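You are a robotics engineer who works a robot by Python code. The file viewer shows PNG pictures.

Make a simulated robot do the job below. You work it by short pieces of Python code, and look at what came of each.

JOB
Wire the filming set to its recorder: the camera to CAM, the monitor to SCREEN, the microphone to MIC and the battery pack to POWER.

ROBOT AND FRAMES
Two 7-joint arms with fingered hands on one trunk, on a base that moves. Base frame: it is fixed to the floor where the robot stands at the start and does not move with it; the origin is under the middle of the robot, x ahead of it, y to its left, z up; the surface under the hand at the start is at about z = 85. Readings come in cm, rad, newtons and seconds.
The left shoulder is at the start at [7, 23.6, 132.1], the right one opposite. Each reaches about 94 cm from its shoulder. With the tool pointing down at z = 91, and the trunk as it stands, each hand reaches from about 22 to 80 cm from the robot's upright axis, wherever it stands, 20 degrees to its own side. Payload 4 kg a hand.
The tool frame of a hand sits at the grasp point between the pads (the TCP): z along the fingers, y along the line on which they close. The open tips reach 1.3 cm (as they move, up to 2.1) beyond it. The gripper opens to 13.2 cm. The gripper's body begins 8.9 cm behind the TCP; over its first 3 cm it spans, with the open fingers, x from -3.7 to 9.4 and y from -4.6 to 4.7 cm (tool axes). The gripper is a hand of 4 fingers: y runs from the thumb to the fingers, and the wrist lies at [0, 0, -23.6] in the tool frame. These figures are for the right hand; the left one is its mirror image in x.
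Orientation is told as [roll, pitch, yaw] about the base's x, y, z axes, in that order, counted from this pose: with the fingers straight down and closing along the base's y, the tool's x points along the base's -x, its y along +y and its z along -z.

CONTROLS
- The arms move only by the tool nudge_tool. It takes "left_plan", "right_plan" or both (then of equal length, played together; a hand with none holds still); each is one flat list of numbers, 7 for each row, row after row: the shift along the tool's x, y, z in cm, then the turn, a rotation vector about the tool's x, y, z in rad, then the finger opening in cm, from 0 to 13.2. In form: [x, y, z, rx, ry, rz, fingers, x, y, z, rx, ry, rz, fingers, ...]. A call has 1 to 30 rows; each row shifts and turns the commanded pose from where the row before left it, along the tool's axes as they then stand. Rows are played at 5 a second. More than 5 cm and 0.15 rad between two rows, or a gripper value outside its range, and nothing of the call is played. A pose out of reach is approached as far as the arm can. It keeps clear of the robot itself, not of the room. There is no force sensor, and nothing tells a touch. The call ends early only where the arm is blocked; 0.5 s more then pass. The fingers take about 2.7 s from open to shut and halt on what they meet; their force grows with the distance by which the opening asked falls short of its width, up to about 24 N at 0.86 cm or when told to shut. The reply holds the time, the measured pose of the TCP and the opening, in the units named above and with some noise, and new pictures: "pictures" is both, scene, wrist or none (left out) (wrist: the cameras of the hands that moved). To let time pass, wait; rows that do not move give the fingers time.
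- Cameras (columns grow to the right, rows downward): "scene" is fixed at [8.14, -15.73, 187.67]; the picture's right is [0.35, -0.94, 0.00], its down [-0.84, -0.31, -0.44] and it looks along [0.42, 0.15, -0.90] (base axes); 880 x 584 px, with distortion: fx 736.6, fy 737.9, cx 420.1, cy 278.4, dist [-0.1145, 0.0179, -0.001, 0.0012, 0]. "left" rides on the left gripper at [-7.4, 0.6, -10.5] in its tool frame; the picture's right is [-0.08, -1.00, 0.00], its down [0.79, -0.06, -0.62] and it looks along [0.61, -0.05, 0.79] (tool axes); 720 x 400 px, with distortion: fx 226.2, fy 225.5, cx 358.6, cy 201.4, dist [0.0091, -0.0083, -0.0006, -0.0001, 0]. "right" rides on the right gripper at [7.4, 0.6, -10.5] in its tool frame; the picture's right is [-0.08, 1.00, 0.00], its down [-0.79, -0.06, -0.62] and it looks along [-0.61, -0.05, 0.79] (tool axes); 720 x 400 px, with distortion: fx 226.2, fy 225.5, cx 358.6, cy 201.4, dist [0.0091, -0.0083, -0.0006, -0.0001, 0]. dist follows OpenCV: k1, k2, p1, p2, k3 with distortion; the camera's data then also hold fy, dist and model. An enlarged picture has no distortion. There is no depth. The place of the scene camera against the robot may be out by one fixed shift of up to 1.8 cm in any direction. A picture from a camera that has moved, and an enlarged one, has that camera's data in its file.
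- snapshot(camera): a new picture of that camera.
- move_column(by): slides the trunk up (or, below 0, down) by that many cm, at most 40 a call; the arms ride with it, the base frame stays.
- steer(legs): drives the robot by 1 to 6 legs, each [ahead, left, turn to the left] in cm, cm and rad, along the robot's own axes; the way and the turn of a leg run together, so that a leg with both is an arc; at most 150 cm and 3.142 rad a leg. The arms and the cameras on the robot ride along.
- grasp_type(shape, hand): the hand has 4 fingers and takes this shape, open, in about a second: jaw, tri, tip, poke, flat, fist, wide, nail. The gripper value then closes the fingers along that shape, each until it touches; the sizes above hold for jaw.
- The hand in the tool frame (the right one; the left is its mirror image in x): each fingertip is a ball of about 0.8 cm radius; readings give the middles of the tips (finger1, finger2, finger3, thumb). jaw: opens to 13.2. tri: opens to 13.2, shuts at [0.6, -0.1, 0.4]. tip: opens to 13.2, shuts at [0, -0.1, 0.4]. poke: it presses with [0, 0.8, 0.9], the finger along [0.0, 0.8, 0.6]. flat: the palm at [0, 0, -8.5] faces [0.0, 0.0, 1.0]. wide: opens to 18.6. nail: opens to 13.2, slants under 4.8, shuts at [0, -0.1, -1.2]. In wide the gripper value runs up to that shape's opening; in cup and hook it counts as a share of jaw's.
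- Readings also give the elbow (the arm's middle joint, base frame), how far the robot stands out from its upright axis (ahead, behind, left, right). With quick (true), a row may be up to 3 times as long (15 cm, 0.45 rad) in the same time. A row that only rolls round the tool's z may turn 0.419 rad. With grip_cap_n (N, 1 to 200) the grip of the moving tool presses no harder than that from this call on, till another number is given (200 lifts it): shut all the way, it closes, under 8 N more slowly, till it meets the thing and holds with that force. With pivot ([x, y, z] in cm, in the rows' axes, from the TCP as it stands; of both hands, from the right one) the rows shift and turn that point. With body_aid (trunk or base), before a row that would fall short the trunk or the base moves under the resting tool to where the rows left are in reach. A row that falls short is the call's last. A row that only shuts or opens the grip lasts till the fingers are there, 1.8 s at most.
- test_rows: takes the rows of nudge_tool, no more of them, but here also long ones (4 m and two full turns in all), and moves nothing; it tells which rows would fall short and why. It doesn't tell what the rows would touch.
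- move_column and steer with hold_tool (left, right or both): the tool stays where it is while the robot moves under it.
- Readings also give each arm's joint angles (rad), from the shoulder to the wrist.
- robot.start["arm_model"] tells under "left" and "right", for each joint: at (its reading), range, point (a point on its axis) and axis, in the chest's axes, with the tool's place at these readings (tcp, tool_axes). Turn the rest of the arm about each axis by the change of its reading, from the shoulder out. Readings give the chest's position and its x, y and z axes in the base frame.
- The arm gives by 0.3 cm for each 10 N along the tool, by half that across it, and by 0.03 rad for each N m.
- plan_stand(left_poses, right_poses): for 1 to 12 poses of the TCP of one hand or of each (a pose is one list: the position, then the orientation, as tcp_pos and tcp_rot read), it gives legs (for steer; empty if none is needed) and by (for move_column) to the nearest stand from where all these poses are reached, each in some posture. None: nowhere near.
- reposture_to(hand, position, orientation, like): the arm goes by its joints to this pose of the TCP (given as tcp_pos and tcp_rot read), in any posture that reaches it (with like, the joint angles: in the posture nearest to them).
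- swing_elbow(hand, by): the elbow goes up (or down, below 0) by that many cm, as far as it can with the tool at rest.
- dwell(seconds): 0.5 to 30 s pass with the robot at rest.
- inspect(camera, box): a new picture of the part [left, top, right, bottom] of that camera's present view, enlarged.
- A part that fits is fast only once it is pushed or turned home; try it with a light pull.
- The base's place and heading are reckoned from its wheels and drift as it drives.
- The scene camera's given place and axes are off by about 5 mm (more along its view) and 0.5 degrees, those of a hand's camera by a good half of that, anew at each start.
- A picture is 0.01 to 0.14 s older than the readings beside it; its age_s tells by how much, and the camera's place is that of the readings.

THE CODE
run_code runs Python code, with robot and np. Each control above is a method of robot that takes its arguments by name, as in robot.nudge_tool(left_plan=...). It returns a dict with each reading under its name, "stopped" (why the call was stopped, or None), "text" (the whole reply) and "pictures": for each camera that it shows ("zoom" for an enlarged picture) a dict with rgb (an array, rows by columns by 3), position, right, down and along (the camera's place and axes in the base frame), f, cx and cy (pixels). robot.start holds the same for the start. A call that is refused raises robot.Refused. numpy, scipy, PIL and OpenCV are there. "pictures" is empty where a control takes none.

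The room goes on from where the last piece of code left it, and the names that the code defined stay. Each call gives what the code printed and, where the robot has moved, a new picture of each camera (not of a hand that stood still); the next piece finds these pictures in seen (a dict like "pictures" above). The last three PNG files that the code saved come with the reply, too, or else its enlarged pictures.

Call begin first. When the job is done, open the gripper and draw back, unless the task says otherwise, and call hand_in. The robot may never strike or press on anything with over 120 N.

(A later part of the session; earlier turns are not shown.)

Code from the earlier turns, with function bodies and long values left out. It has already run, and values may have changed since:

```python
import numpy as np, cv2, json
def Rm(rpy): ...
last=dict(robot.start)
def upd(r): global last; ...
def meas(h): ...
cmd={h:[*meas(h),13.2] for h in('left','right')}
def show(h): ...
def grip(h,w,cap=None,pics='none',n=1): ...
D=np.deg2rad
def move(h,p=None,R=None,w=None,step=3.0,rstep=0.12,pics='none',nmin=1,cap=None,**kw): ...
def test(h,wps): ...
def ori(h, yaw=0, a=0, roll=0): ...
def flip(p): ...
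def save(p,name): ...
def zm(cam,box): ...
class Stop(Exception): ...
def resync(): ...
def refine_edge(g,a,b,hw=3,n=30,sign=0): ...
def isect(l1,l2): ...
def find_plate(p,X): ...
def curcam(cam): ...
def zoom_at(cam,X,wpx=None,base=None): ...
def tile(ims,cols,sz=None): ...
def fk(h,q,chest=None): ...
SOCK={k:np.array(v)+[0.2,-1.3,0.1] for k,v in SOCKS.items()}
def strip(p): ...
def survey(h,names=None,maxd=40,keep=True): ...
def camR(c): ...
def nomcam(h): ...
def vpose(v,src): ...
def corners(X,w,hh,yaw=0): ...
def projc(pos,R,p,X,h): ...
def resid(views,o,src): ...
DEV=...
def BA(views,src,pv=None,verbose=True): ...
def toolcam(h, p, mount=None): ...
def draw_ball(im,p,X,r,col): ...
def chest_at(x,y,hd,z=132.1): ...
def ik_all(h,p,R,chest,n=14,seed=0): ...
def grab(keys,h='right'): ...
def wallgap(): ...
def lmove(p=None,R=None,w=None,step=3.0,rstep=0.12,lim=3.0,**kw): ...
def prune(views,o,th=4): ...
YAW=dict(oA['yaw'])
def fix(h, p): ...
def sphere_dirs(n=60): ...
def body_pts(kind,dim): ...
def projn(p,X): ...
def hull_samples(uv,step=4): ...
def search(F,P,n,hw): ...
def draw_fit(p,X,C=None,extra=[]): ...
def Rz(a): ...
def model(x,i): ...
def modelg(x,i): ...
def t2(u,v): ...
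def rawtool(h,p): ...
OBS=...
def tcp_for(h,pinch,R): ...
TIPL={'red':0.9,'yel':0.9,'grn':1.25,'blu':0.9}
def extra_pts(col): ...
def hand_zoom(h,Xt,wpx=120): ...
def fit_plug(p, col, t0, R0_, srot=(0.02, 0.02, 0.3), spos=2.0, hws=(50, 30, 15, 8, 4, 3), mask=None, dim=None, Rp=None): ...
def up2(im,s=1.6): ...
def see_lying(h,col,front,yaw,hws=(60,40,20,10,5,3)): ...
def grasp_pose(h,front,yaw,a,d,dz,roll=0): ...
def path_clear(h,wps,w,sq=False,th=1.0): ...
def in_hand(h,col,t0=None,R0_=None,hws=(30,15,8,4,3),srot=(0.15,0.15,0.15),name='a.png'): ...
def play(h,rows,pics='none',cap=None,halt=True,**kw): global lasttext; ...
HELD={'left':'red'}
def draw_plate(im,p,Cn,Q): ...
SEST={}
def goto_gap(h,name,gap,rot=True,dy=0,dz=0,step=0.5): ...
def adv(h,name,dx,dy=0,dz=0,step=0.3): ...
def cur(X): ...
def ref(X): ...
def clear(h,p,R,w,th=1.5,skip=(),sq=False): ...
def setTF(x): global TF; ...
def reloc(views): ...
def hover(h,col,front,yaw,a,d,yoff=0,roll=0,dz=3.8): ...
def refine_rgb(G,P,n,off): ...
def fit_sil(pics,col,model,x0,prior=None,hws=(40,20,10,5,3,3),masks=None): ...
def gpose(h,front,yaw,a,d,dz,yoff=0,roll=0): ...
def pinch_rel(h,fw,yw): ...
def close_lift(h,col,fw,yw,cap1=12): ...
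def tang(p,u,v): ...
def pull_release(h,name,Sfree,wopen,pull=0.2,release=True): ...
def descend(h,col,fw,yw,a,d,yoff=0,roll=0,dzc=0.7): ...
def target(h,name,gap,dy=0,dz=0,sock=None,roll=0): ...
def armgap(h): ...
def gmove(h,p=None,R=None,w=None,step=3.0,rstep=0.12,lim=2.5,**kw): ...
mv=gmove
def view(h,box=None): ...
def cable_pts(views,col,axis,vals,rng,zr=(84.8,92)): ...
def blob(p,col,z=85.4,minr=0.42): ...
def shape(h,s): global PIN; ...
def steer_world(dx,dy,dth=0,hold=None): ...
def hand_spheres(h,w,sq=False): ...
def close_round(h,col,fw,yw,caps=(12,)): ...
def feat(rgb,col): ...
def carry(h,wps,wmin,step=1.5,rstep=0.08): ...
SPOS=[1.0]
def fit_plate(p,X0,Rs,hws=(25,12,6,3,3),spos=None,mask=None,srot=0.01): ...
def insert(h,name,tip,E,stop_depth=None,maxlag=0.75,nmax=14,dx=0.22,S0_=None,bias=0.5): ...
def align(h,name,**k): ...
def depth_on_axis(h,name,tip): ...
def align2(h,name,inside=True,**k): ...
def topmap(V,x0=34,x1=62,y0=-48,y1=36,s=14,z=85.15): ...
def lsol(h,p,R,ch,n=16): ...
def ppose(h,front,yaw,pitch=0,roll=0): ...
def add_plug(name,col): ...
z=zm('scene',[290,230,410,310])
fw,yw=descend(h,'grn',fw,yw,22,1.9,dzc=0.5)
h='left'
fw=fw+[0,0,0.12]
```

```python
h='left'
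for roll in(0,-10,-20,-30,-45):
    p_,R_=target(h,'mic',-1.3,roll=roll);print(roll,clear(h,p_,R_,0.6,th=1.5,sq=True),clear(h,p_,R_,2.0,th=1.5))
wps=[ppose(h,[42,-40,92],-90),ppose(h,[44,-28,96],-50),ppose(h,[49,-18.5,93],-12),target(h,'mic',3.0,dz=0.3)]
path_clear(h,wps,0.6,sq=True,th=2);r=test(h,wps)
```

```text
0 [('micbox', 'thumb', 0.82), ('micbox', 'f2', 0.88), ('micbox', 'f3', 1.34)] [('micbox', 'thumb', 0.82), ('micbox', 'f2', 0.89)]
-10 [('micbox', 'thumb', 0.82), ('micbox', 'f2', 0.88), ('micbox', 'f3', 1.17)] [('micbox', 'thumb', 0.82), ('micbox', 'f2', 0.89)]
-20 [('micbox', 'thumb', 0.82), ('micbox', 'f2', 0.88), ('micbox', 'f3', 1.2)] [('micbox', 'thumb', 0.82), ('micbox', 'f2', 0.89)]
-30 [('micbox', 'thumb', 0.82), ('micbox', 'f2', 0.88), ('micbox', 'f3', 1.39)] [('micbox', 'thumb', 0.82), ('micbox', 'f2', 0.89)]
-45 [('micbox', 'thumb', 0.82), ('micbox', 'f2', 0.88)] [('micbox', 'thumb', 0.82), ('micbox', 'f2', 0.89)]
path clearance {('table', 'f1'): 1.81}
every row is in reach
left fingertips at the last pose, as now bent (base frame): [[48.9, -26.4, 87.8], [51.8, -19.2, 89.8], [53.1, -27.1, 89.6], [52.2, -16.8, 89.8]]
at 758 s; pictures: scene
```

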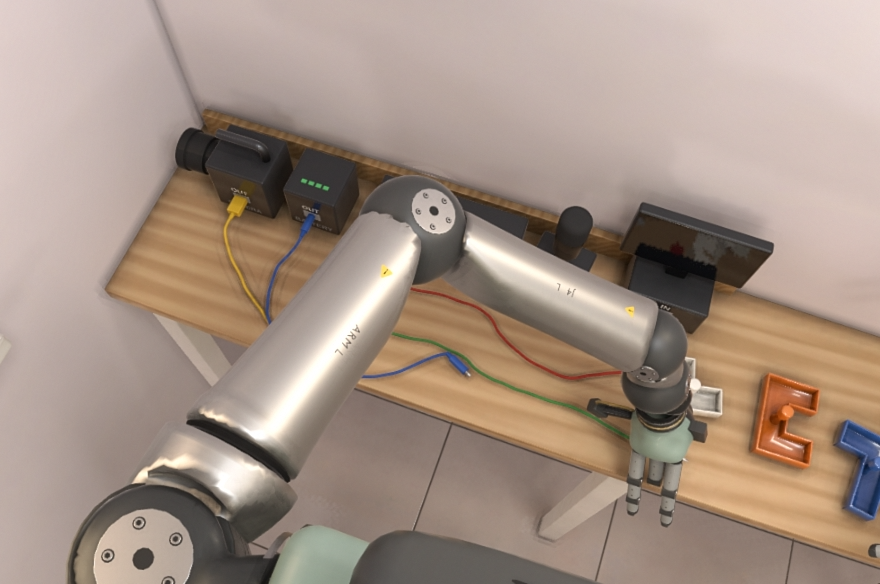

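```python
h='left'
wps=[ppose(h,[42,-41,92],-85),ppose(h,[46,-35,96],-30),ppose(h,[50,-26,95],10),ppose(h,[52,-20,92],5),target(h,'mic',3.0,dz=0.3)]
path_clear(h,wps,0.6,sq=True,th=2);r=test(h,wps)
carry(h,wps,0.4)
in_hand(h,'grn',name=None)
SEST.pop((h,'mic'),None);tip,E=align(h,'mic')
```

```text
path clearance {('table', 'f1'): 1.81}
every row is in reach
left fingertips at the last pose, as now bent (base frame): [[48.9, -26.4, 87.8], [51.8, -19.2, 89.8], [53.1, -27.1, 89.6], [52.2, -16.8, 89.9]]
[ 41.5 -39.7  91.6] w 0.54 gap 19.7 [41.03, -1.25, 130.92]
[ 44.7 -34.6  95.6] w 0.55 gap 21.6 [40.83, -1.51, 132.18]
[ 48.8 -26.6  94.6] w 0.53 gap 22.2 [40.41, -3.27, 137.58]
[ 50.7 -20.5  91.6] w 0.53 gap 19.0 [41.02, 2.67, 136.56]
[ 52.4 -18.5  88.7] w 0.53 gap 15.6 [40.59, 6.76, 135.25]
in hand [ 1.388 -0.324  0.079] pinch in plug frame [-1.743 -0.211  0.699] world rpy [-0.006 -0.677 -8.327] [(117, 0.33)]
tip rel socket [-3.111  0.12   0.344] rpy [-0.005 -0.048  0.889] | sock cmd [ 58.124 -19.206  88.676] pinch [-1.783 -0.237  0.74 ] [(100, 0.34)] (array([13, 36, 36, 35]), 0.09)
   meas-cmd [0.048 0.227 0.154] [-0.552  0.021  0.38 ] w 0.44
at 769 s; pictures: scene, left, a.png
```

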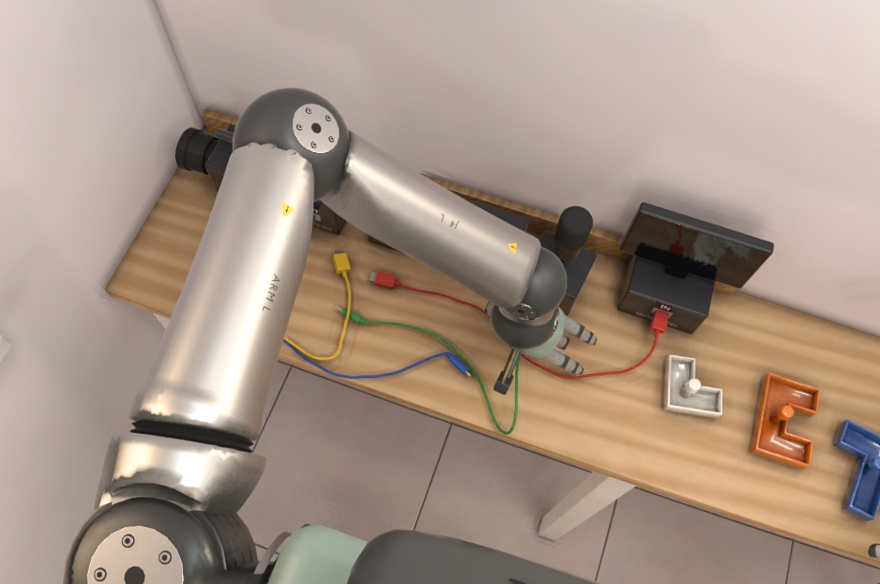

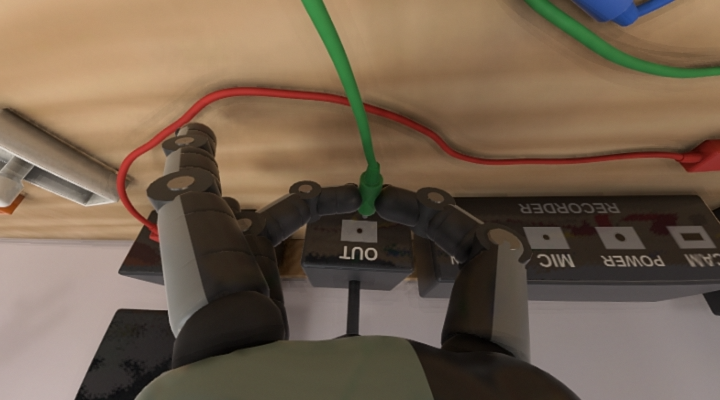

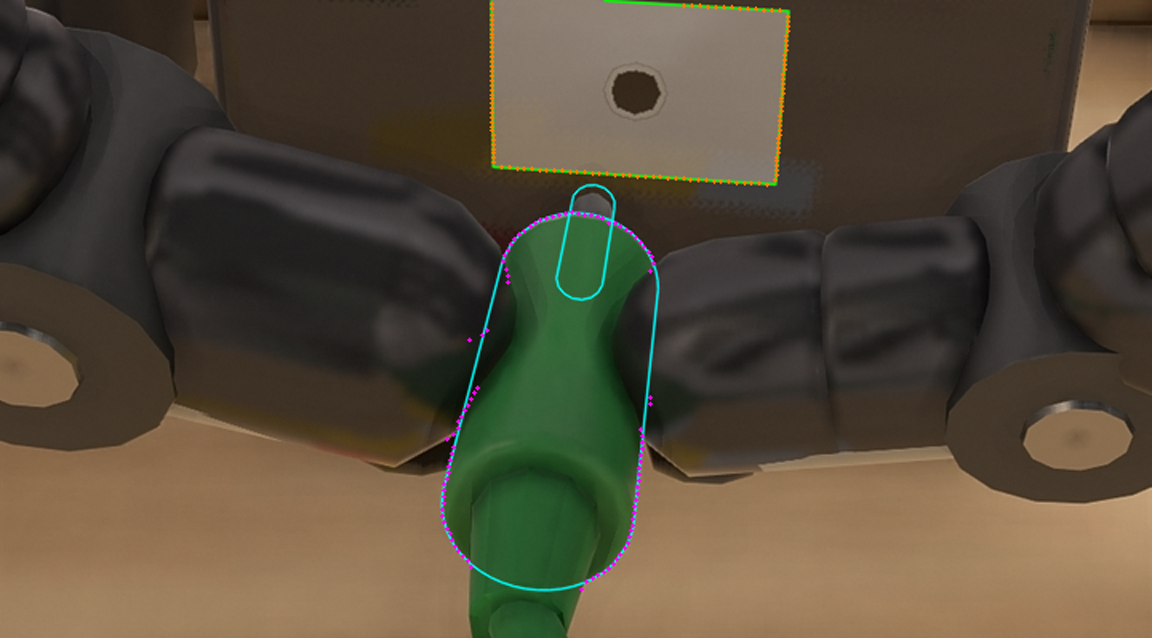

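```python
h='left'
goto_gap(h,'mic',1.4);tip,E=align(h,'mic')
grip(h,0,cap=15,n=3);upd(robot.dwell(seconds=1))
goto_gap(h,'mic',0.55);tip,E=align(h,'mic')
```

```text
tip rel socket [-1.455 -0.044 -0.043] rpy [-0.004  0.721  0.143] | sock cmd [ 58.147 -19.163  88.71 ] pinch [-1.753 -0.233  0.712] [(99, 0.52)] (array([36, 36, 25, 33]), 0.06)
   meas-cmd [-0.152  0.091  0.065] [-0.364  0.013  0.302] w 0.44
tip rel socket [-0.536 -0.024 -0.072] rpy [-0.005  0.081 -0.337] | sock cmd [ 58.107 -19.163  88.788] pinch [-1.727 -0.22   0.702] [(98, 0.48)] (array([36, 28,  0, 23]), 0.1)
   meas-cmd [-0.007  0.117 -0.015] [-0.598  0.418  0.638] w 0.41
at 774 s; pictures: scene, left, a.png
```

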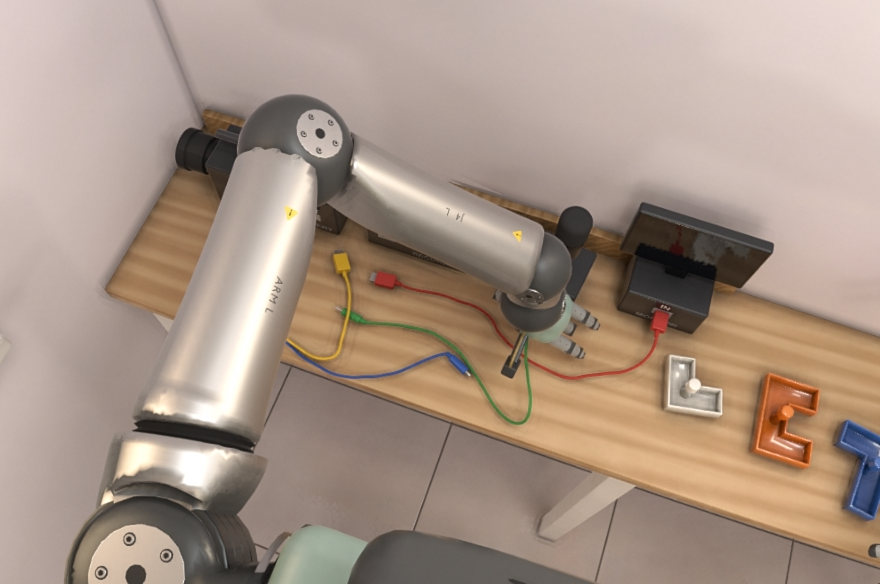

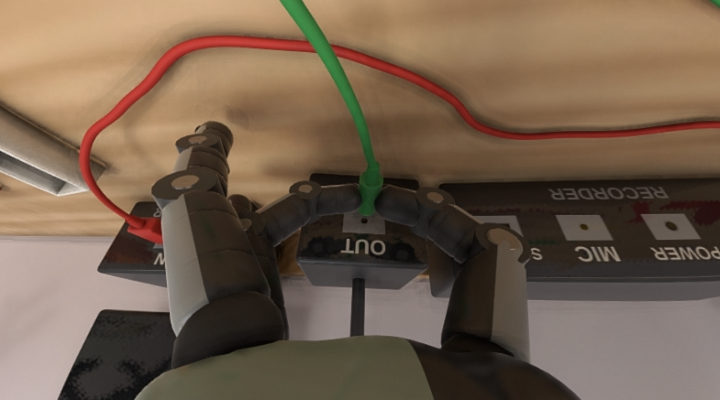

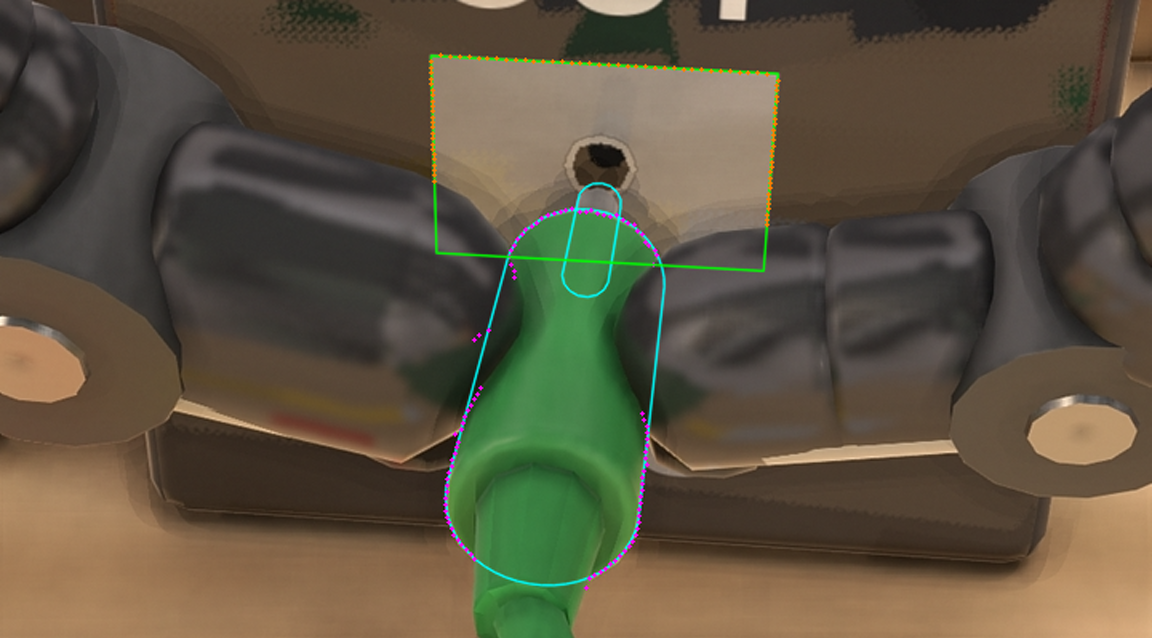

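```python
h='left'
tip,E,Sf=insert(h,'mic',tip,E,stop_depth=1.25,nmax=7,maxlag=0.6)
```

```text
step 0.3 0.02 0.07 lag before 0.0
tip rel socket [-0.261  0.072  0.091] rpy [-0.005 -0.436 -0.295] | sock cmd [ 58.101 -19.232  88.725] pinch [-1.701 -0.221  0.7  ] [(100, 0.42)] (array([36, 22,  1, 17]), 0.09)
   meas-cmd [-0.047  0.122  0.013] [-0.598  0.418  0.638] w 0.41
step 0.14 -0.07 -0.09 lag before 0.0
tip rel socket [-0.147 -0.073 -0.048] rpy [-0.006 -0.433 -0.242] | sock cmd [ 58.134 -19.161  88.778] pinch [-1.696 -0.22   0.695] [(99, 0.36)] (array([36, 24,  0, 18]), 0.11)
   meas-cmd [-0.124  0.016  0.114] [-0.598  0.418  0.638] w 0.41
step 0.22 0.07 0.05 lag before 0.03
tip rel socket [ 0.019 -0.014  0.069] rpy [-0.006 -0.578 -0.248] | sock cmd [ 58.197 -19.157  88.712] pinch [-1.701 -0.221  0.7  ] [(98, 0.37)] (array([36, 20,  0, 14]), 0.11)
   meas-cmd [-0.253  0.11   0.026] [-0.598  0.418  0.638] w 0.41
step 0.22 0.01 -0.07 lag before 0.09
tip rel socket [ 0.187 -0.002  0.06 ] rpy [-0.004 -1.438 -0.338] | sock cmd [ 58.215 -19.167  88.7  ] pinch [-1.659 -0.217  0.695] [(97, 0.28)] (array([36, 19,  0, 13]), 0.1)
   meas-cmd [-0.183  0.162  0.074] [-0.524  0.303  0.574] w 0.4
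step 0.22 -0.01 0.04 lag before 0.11
tip rel socket [0.333 0.001 0.056] rpy [-0.001 -1.384 -0.451] | sock cmd [ 58.299 -19.197  88.738] pinch [-1.673 -0.223  0.703] [(96, 0.28)] (array([36, 18,  0, 11]), 0.11)
   meas-cmd [-0.278  0.251  0.081] [-0.305  0.468  0.448] w 0.4
step 0.22 -0.02 0.04 lag before 0.2
tip rel socket [ 0.59  -0.004  0.066] rpy [-0.003 -1.067 -0.352] | sock cmd [ 58.245 -19.198  88.765] pinch [-1.66  -0.221  0.688] [(96, 0.34)] (array([36, 14,  0,  7]), 0.15)
   meas-cmd [-0.342  0.124  0.092] [-0.559  0.107  0.274] w 0.4
step 0.22 -0.01 0.02 lag before 0.14
tip rel socket [ 0.678 -0.003  0.052] rpy [ 0.     0.052 -0.784] | sock cmd [ 58.391 -19.252  88.737] pinch [-1.693 -0.227  0.696] [(96, 0.39)] (array([36, 12,  0,  5]), 0.13)
   meas-cmd [-0.377  0.242 -0.021] [-0.542  0.205  0.474] w 0.4
lag [ 0.295 -0.043 -0.05 ]
at 781 s; pictures: scene, left, a.png
```

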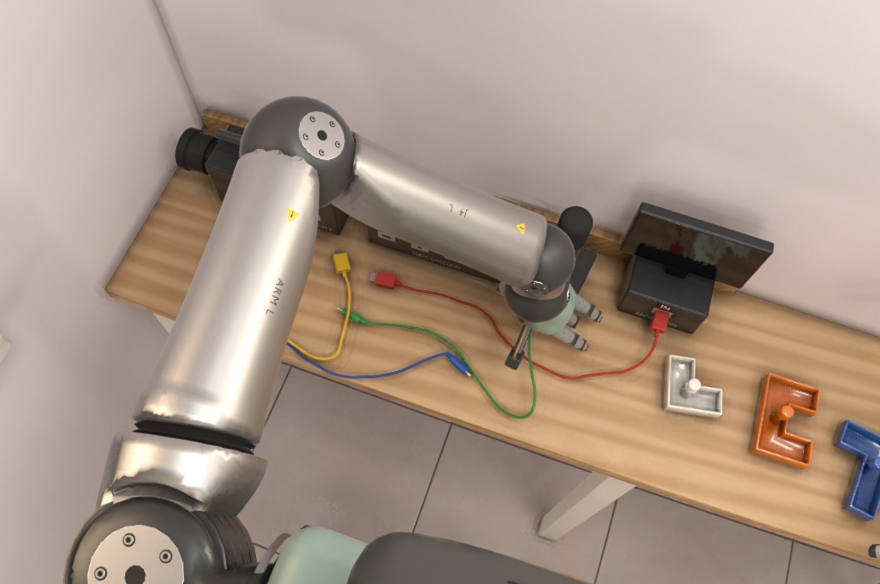

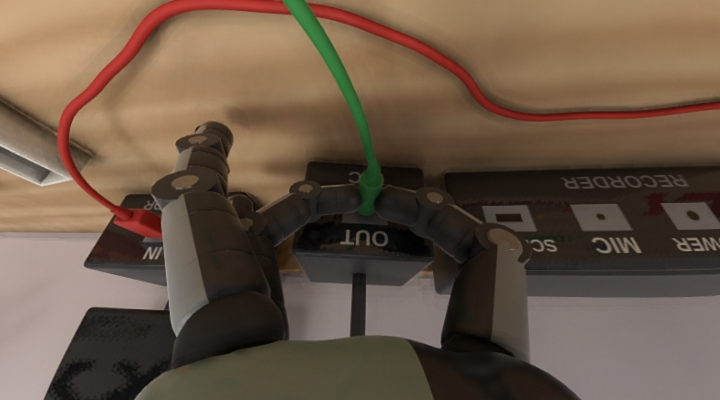

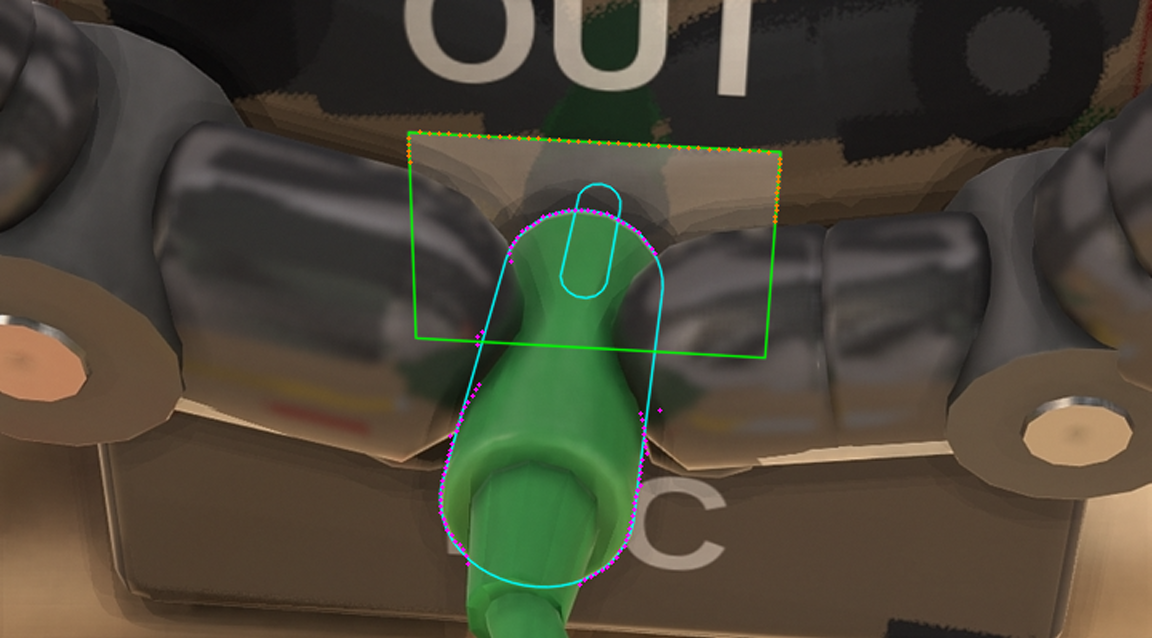

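```python
h='left'
def insert2(h,name,tip,E,Sf,stop,maxlag=0.8,nmax=6,dx=0.2,bias=0.5):
    col=HELD[h];full=TIPL[col];Rs=Rz(YAW[DEV[name]]);SPOS[0]=0.12
    try:
        for i in range(nmax):
            lag=(Rs.T@(SEST[h,name]-Sf))[0]
            if tip[0]>=stop: print('reached depth');break
            if abs(E[1])>7 or abs(E[2])>7: print('plug tilted');break
            L=1.9+full-tip[0];dy=np.clip(0.8*L*D(E[2]),-.08,.08);dz=np.clip(-0.9*L*D(E[1]+bias),-.12,.08);d=dx if lag<maxlag and abs(E[1])<4 and abs(E[2])<4 else 0
            if lag>=maxlag and abs(E[1]+bias)<1.2 and abs(E[2])<1.2: print('lag limit');break
            adv(h,name,d,dy,dz);print('step',round(d,2),round(dy,2),round(dz,2),'lag before',round(lag,2))
            SEST[h,name]=SEST[h,name]+Rs@[0.5*d,0,0]
            tip,E=align2(h,name,hws=(16,8,5,3,3))
            if last[h+'_width']<0.2: print('grip lost?');break
    finally: SPOS[0]=1.0
    print('lag',Rs.T@(SEST[h,name]-Sf));return tip,E
tip,E=insert2(h,'mic',tip,E,Sf,1.27,maxlag=0.8,nmax=5)
```

```text
step 0.2 -0.03 -0.02 lag before 0.3
tip rel socket [ 0.735 -0.001  0.064] rpy [-0.001 -0.795 -0.513] | sock cmd [ 58.44  -19.271  88.76 ] pinch [-1.592 -0.23   0.682] [(94, 0.33)] (array([36, 12,  0,  4]), 0.16)
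   meas-cmd [-0.36   0.191 -0.03 ] [-0.542  0.205  0.474] w 0.36
   => depth on axis 0.860
step 0.2 -0.02 0.01 lag before 0.22
tip rel socket [ 0.796 -0.008  0.062] rpy [-0.006 -1.025 -0.251] | sock cmd [ 58.496 -19.28   88.802] pinch [-1.509 -0.227  0.662] [(95, 0.36)] (array([36, 11,  0,  3]), 0.16)
   meas-cmd [-0.465  0.279  0.02 ] [-0.471  0.599  0.375] w 0.34
   => depth on axis 0.921
step 0.2 -0.01 0.02 lag before 0.28
tip rel socket [ 0.969 -0.011 -0.003] rpy [-0.007 -0.292 -0.12 ] | sock cmd [ 58.517 -19.281  88.85 ] pinch [-1.512 -0.228  0.663] [(93, 0.36)] (array([36,  9,  0,  0]), 0.2)
   meas-cmd [-0.631  0.419 -0.049] [-0.435  0.796  0.376] w 0.34
   => depth on axis 0.966
step 0.2 -0.0 -0.01 lag before 0.43
tip rel socket [1.148 0.006 0.083] rpy [-0.007 -0.398 -0.13 ] | sock cmd [ 58.568 -19.307  88.747] pinch [-1.543 -0.231  0.678] [(95, 0.32)] (array([32,  5,  0,  0]), 0.21)
   meas-cmd [-0.418  0.285  0.088] [-0.471  0.599  0.375] w 0.34
   => depth on axis 1.309
reached depth
lag [ 0.317 -0.08   0.04 ]
at 786 s; pictures: scene, left, a.png
```

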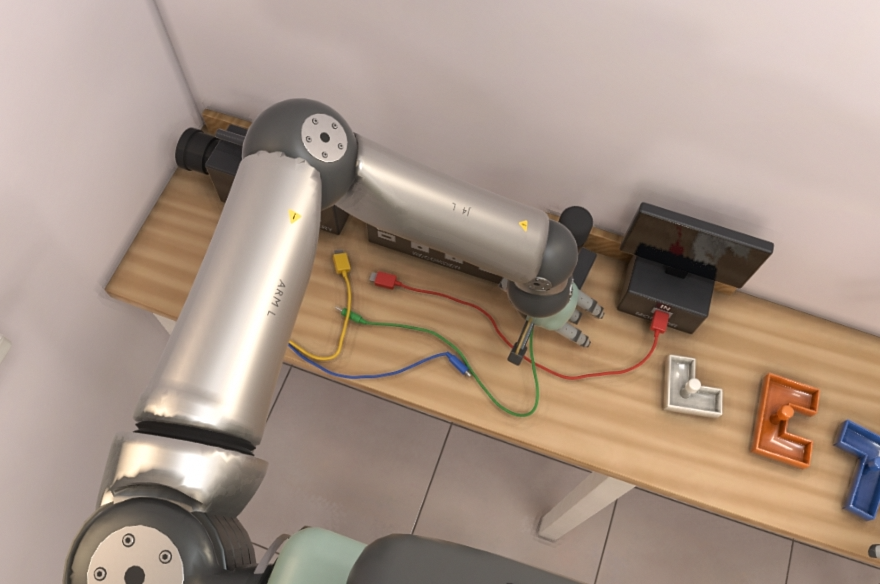

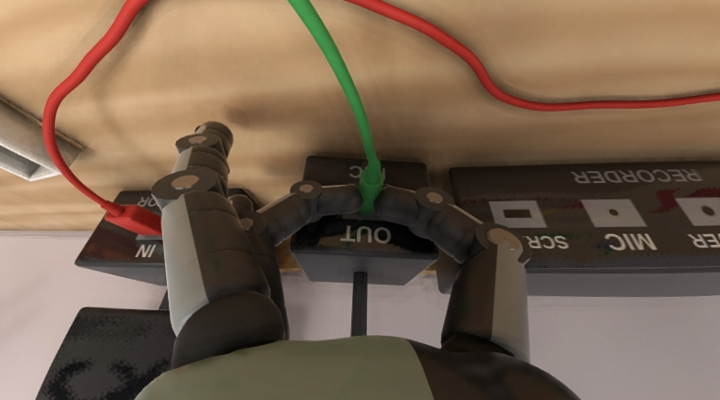

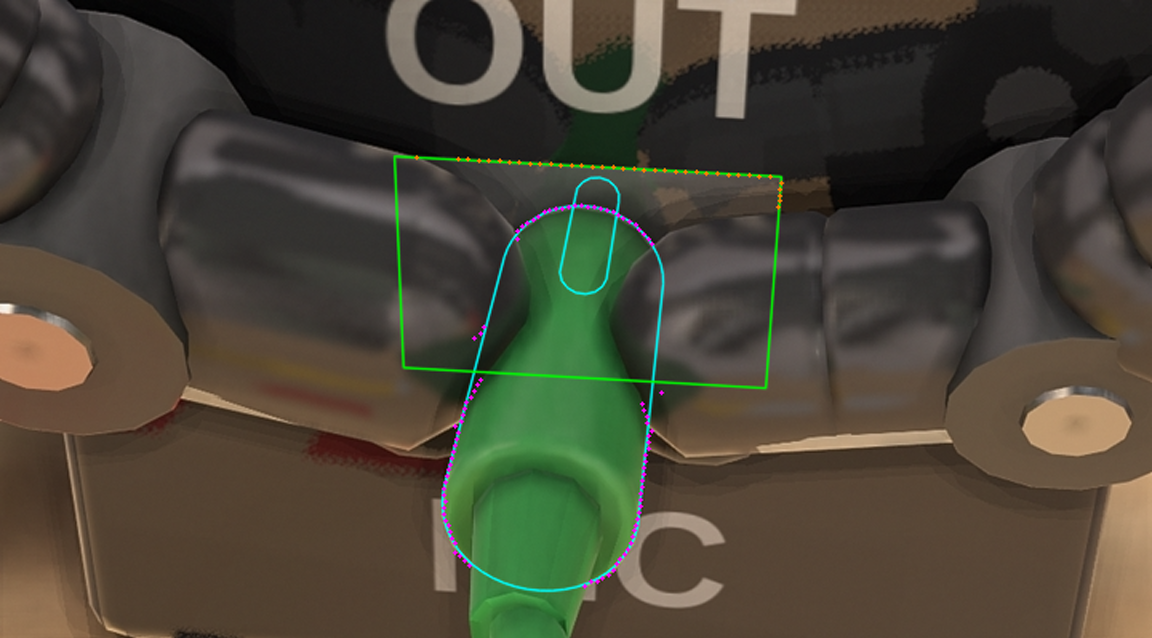

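```python
h='left';name='mic';Rs=Rz(YAW['mic']) if 'mic' in YAW else Rz(YAW[DEV['mic']]);SPOS[0]=0.12
def nudge_see(h,name,dx,dy=0,dz=0,f=0.85):
    Rs=Rz(YAW[DEV[name]]);adv(h,name,dx,dy,dz);SEST[h,name]=SEST[h,name]+Rs@[f*dx,0.8*dy,0.8*dz]
    tip,E=align2(h,name,hws=(14,8,5,3,3));print('   lag',Rs.T@(SEST[h,name]-Sf));return tip,E
tip,E=nudge_see(h,name,0.2)
tip,E=nudge_see(h,name,-0.55,0.05)
tip,E=nudge_see(h,name,-0.28)
tip,E=nudge_see(h,name,0.45)
SPOS[0]=1.0
```

```text
tip rel socket [ 1.383 -0.008 -0.025] rpy [-0.007  0.122 -0.222] | sock cmd [ 58.529 -19.29   88.831] pinch [-1.543 -0.233  0.677] [(92, 0.39)] (array([31,  5,  0,  0]), 0.23)
   meas-cmd [-0.585  0.307  0.098] [-0.435  0.796  0.376] w 0.34
   => depth on axis 1.335
   lag [ 0.485 -0.054  0.019]
tip rel socket [ 1.314 -0.003  0.005] rpy [-0.007  0.196 -0.301] | sock cmd [ 58.107 -19.178  88.777] pinch [-1.591 -0.234  0.697] [(94, 0.34)] (array([30,  5,  0,  0]), 0.26)
   meas-cmd [-0.09   0.179  0.118] [-0.633  0.222  0.337] w 0.35
   => depth on axis 1.325
   lag [-0.008 -0.016 -0.005]
tip rel socket [ 1.396 -0.008 -0.038] rpy [-0.007  0.283 -0.299] | sock cmd [ 57.843 -19.145  88.748] pinch [-1.687 -0.219  0.764] [(95, 0.33)] (array([31,  5,  0,  0]), 0.24)
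   meas-cmd [-0.014  0.134  0.108] [-0.595 -0.091  0.673] w 0.28
   => depth on axis 1.324
   lag [-0.192 -0.02  -0.076]
tip rel socket [ 1.336 -0.001 -0.001] rpy [-0.007 -0.2   -0.283] | sock cmd [ 58.32  -19.214  88.768] pinch [-1.653 -0.235  0.731] [(94, 0.37)] (array([31,  5,  0,  0]), 0.26)
   meas-cmd [-0.418  0.186  0.058] [-0.306  0.467  0.648] w 0.38
   => depth on axis 1.335
   lag [ 0.219 -0.016 -0.02 ]
at 790 s; pictures: scene, a.png
```

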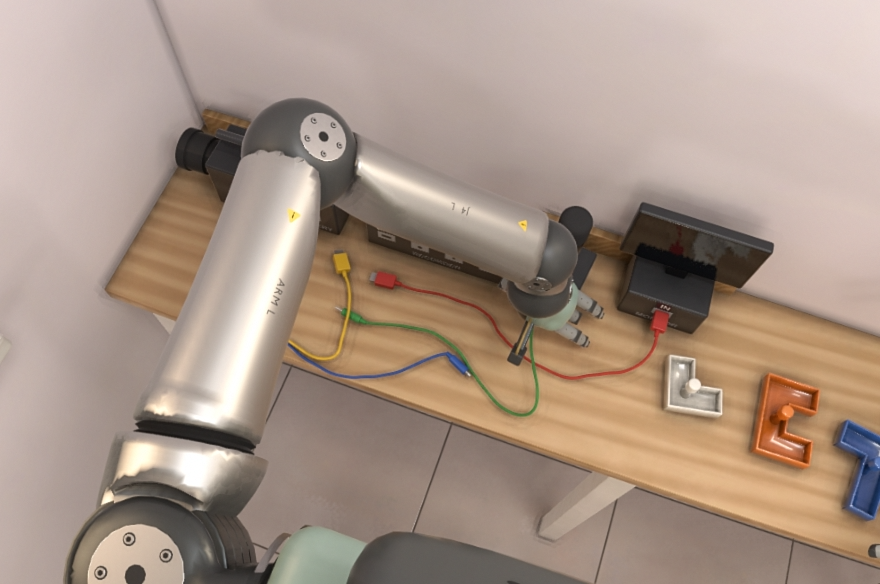

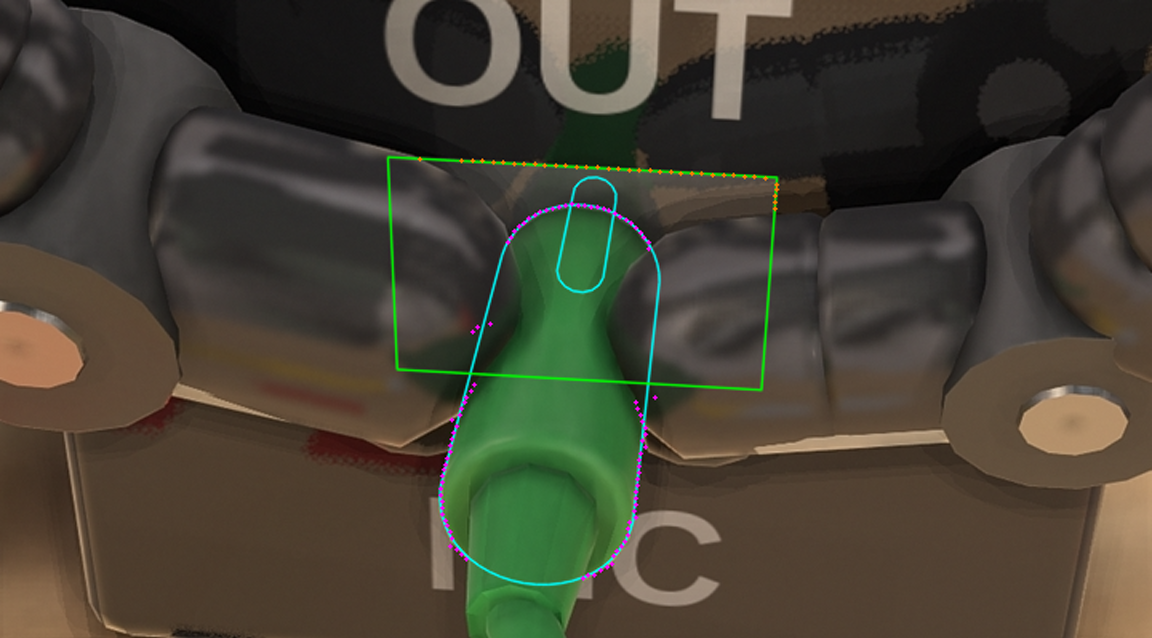

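```python
h='left'
adv(h,'mic',-0.15);grip(h,2.1,n=3);upd(robot.dwell(seconds=0.7))
SPOS[0]=0.12;tip,E=align2(h,'mic',hws=(14,8,5,3,3));SPOS[0]=1.0
P0,R0=cmd[h][0].copy(),cmd[h][1].copy()
mv(h,P0+[-0.7,0.1,2.0],step=0.7);mv(h,P0+[-3,0.4,5],step=1.5)
z1=zoom_at(h,SOCK['mic'],120)
add_plug('mic','grn')
gmove(h,[45,0,99],ori(h,-10,12));show(h)
V=view(h,[0,0,720,400]);save(topmap(V,x0=33,x1=61,y0=-28,y1=28,s=20),'a.png');save(z1['rgb'],'b.png')
```

```text
tip rel socket [ 1.256  0.007 -0.012] rpy [-0.006  0.832 -0.129] | sock cmd [ 58.158 -19.158  88.779] pinch [-1.567 -0.264  0.68 ] [(136, 0.16)] (array([36, 36, 15,  4]), 0.14)
   meas-cmd [-0.1    0.152  0.048] [-0.633  0.221  0.637] w 2.14
   => depth on axis 1.230
left pos [44.94 -0.07 99.03] rot [0.006, 0.207, 2.972] w 2.14 cmd [45.  0. 99.] j [1.953, 0.859, -2.138, 2.251, -1.117, -0.166, 1.155] elb [30.06, 26.35, 140.15] t 799.3
at 800 s; pictures: scene, left, a.png, b.png
```

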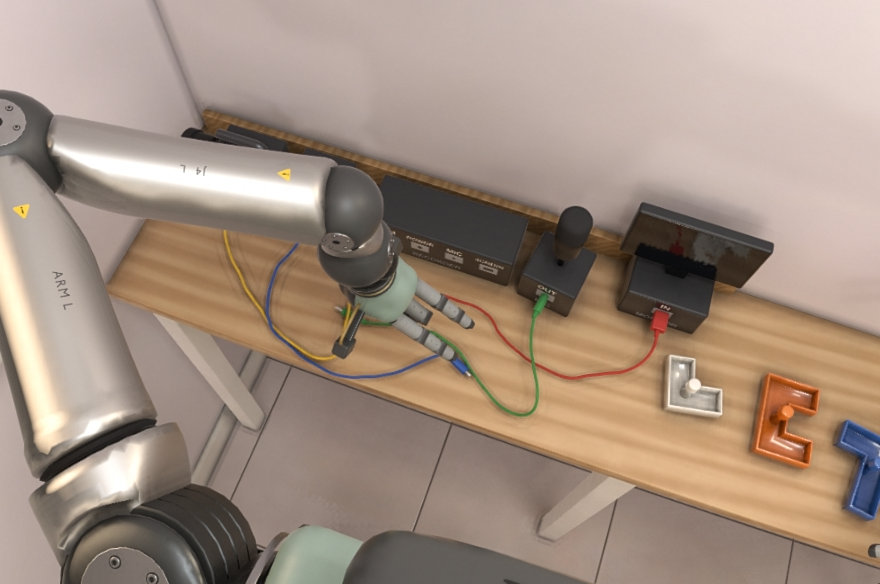

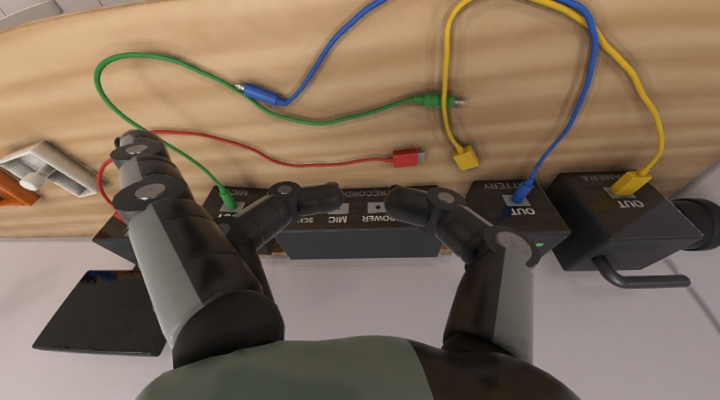

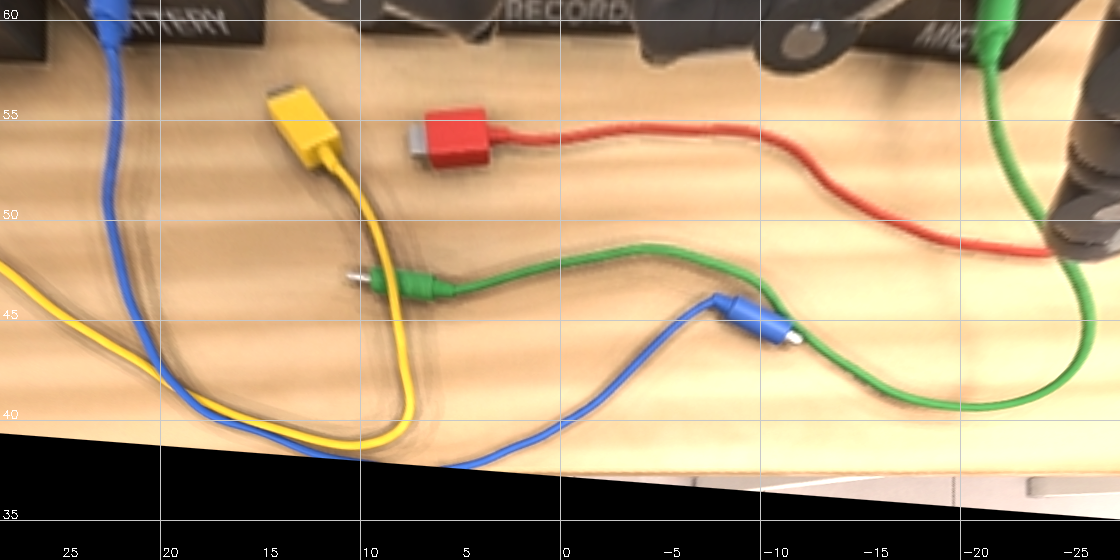

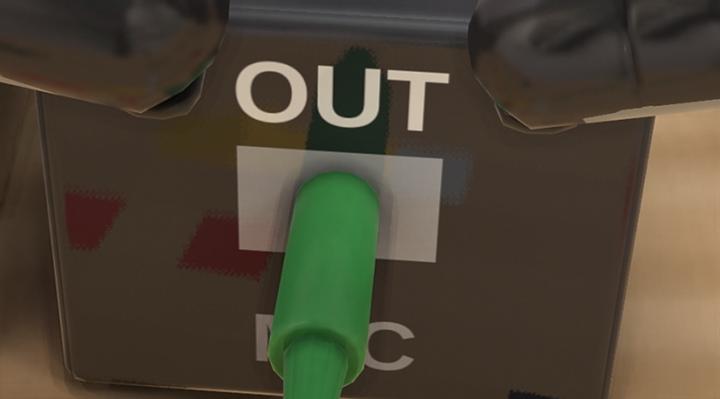

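```python
h='left'
gmove(h,[44,0,100],ori(h,-10,15));shape(h,'tip');grip(h,0.5,n=4)
OBS['yelR']=([52.5,11,84.82],[57,15.5,86.0],0)
R=ori(h,0,28);pin0=cur([56.45,5.1,85.41+0.62]);P=tcp_for(h,pin0,R);print(clear(h,P,R,0.5,th=1.5))
wps=[(P+[-2,0,7],R),(P+[-0.5,0,3],R)];path_clear(h,wps,0.5)
for p_,R_ in wps: gmove(h,p_,R_,step=2)
fw,yw=see_lying(h,'red',cur([54.0,6.6,85.41]),94)
v=survey(h,['CAM','POWER','MIC'],keep=False);show(h)
save(view(h,[200,60,520,238])['rgb'],'b.png')
```

```text
[('table', 'thumb', 0.37), ('table', 'f1', 0.43), ('table', 'f2', 0.37), ('rec', 'f3', 0.4)]
path clearance {('rec', 'f3'): 0.9}
plug front (cmd frame) [54.009  5.868 85.437] yaw 94.03 pitch 0.03 [(250, 0.17)]
left [56.013  4.382 89.394] [] [30.37, 27.29, 132.1]
left pos [55.91  4.65 89.37] rot [0.0, 0.487, -3.139] w 0.53 cmd [56.013  4.382 89.394] j [1.637, 0.89, -2.161, 1.943, -0.747, -0.548, 0.901] elb [30.37, 27.29, 132.1] t 811.4
at 812 s; pictures: scene, left, a.png, b.png
```

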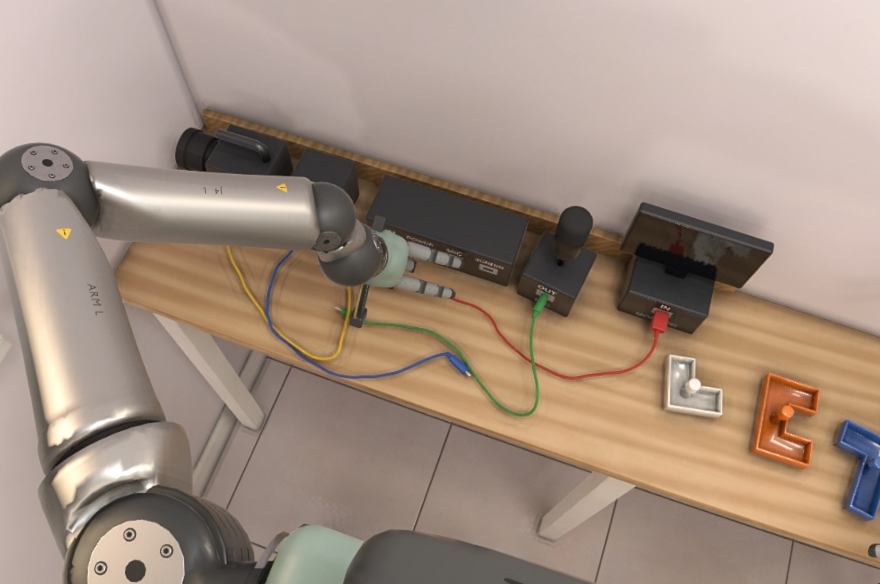

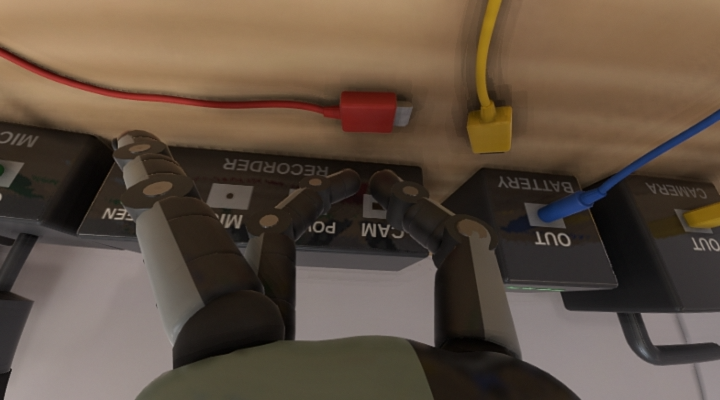

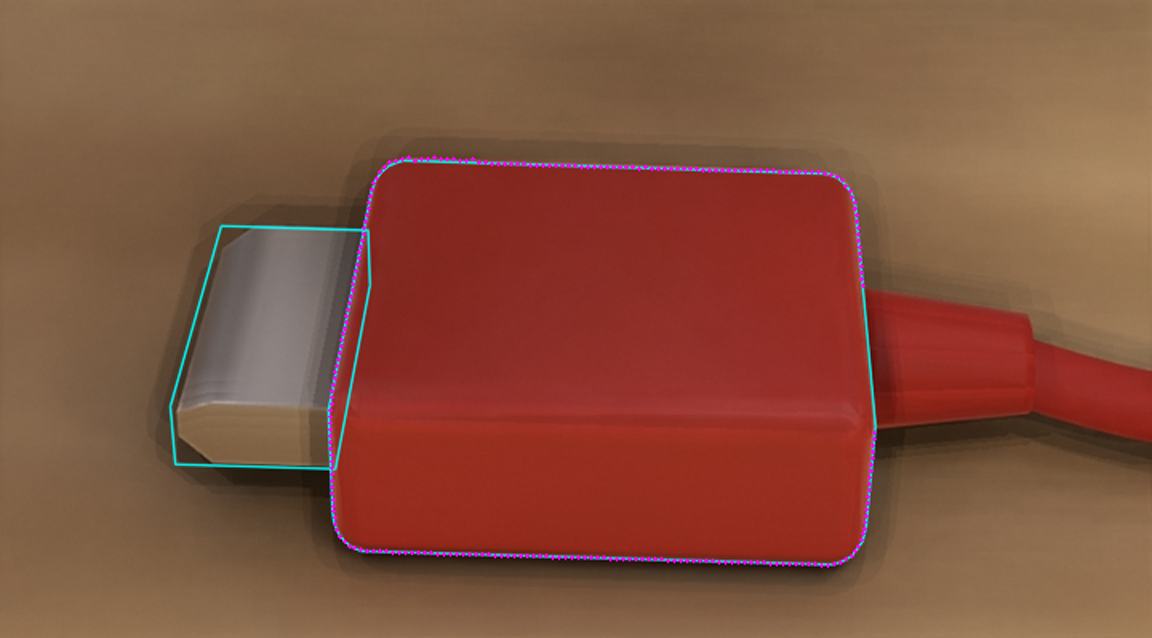

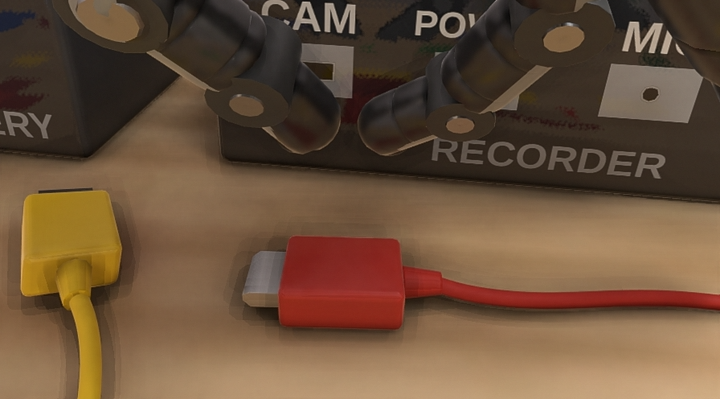

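```python
h='left';R=ori(h,3,26)
c=fw-1.5*Rz(D(yw))[:,0]
P=tcp_for(h,c+[2.2,0,0.66],R);print(clear(h,P,R,0.5,th=1.5))
mv(h,P+[0,0,1.5],R,step=1);mv(h,P,R,step=0.4);show(h)
mv(h,P+[-2.7,0,0],R,step=0.3);mv(h,P+[-2.2,0,0],R,step=0.3);mv(h,P+[-2.2,0,3],R,step=1)
fw,yw=see_lying(h,'red',fw+[-2.4,0,0],yw)
Rg=ori(h,yw-180,12);Pg=tcp_for(h,fw-1.5*Rz(D(yw))[:,0]+[0,0,0.65],Rg);print(clear(h,Pg,Rg,3.2,th=1.5))
```

```text
[('table', 'thumb', 0.45), ('table', 'f1', 0.6), ('table', 'f2', 0.44), ('rec', 'f3', 0.2)]
left pos [55.96  4.41 86.46] rot [0.003, 0.451, -3.09] w 0.53 cmd [56.135  4.282 86.475] j [1.574, 0.836, -2.154, 1.868, -0.745, -0.541, 0.946] elb [31.51, 25.73, 130.74] t 814.2
plug front (cmd frame) [51.553  6.016 85.509] yaw 98.44 pitch 0.03 [(252, 0.16)]
[('table', 'thumb', 0.51), ('table', 'f1', 1.29), ('table', 'f2', 0.5)]
at 820 s; pictures: scene, left, a.png
```

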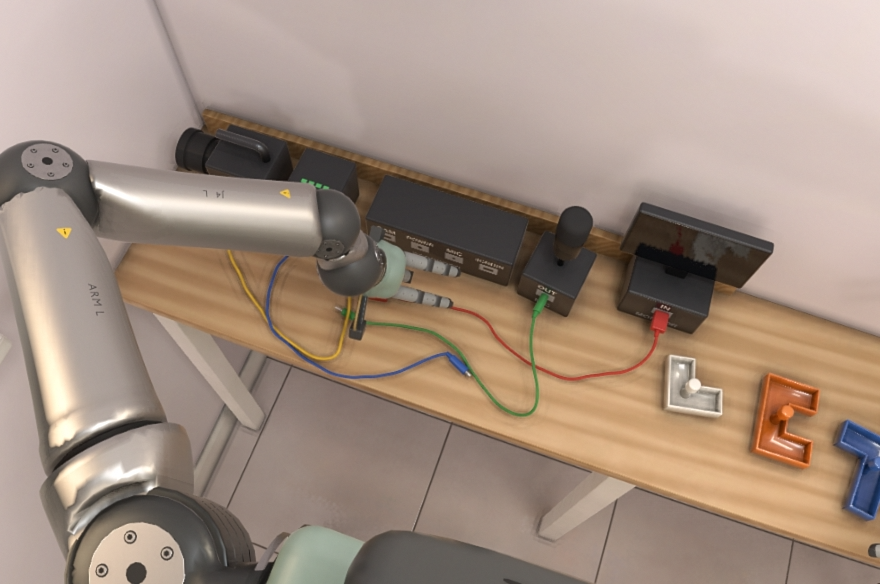

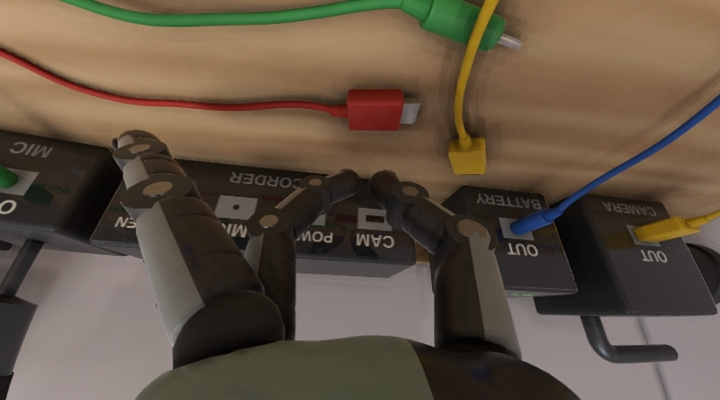

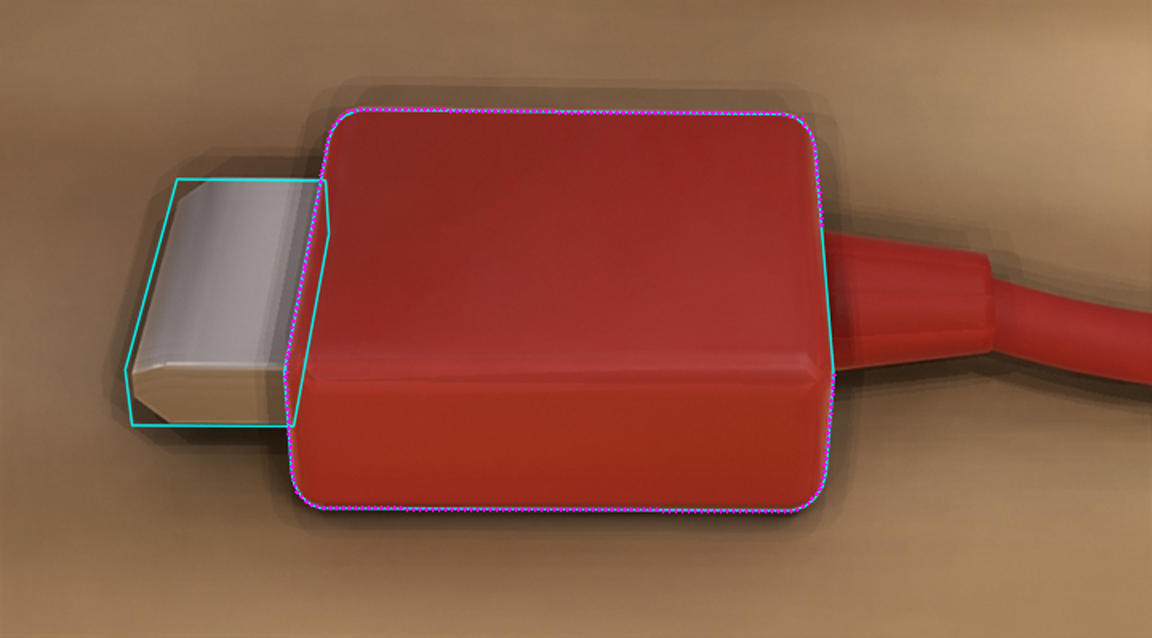

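```python
h='left'
gmove(h,[49,3,95],ori(h,-20,15));grip(h,3.2,n=3)
gmove(h,[50,3.5,94],ori(h,-75,10));show(h)
fw,yw=hover(h,'red',fw,yw,10,1.6,yoff=-180,dz=3.5)
fw,yw=descend(h,'red',fw,yw,10,1.6,yoff=-180,dzc=0.78);show(h)
save(view(h,[200,60,520,238])['rgb'],'b.png')
```

```text
left pos [50.07  3.67 93.88] rot [0.004, 0.177, 1.832] w 3.35 cmd [50.   3.5 94. ] j [1.812, 0.904, -2.147, 1.874, -0.995, 0.096, -0.361] elb [29.67, 27.54, 135.98] t 827.3
at grasp []
path clearance {}
plug front (cmd frame) [51.761  5.602 85.488] yaw 98.15 pitch 0.05 [(135, 0.2)]
[]
plug front (cmd frame) [51.608  5.823 85.463] yaw 98.03 pitch -0.06 [(179, 0.27)]
pinch rel plug front [-1.84  -0.123  1.375] meas-cmd [-0.038  0.271 -0.072]
plug front (cmd frame) [51.492  5.851 85.322] yaw 98.18 pitch -0.06 [(175, 0.19)]
pinch rel plug front [-1.644 -0.107  0.722] meas-cmd [ 0.067  0.32  -0.087]
left pos [51.81  4.62 86.37] rot [0.001, 0.174, 1.712] w 3.35 cmd [51.743  4.3   86.457] j [1.639, 0.824, -2.159, 1.677, -0.885, 0.089, -0.585] elb [32.06, 25.49, 132.16] t 833.0
at 833 s; pictures: scene, left, a.png, b.png
```

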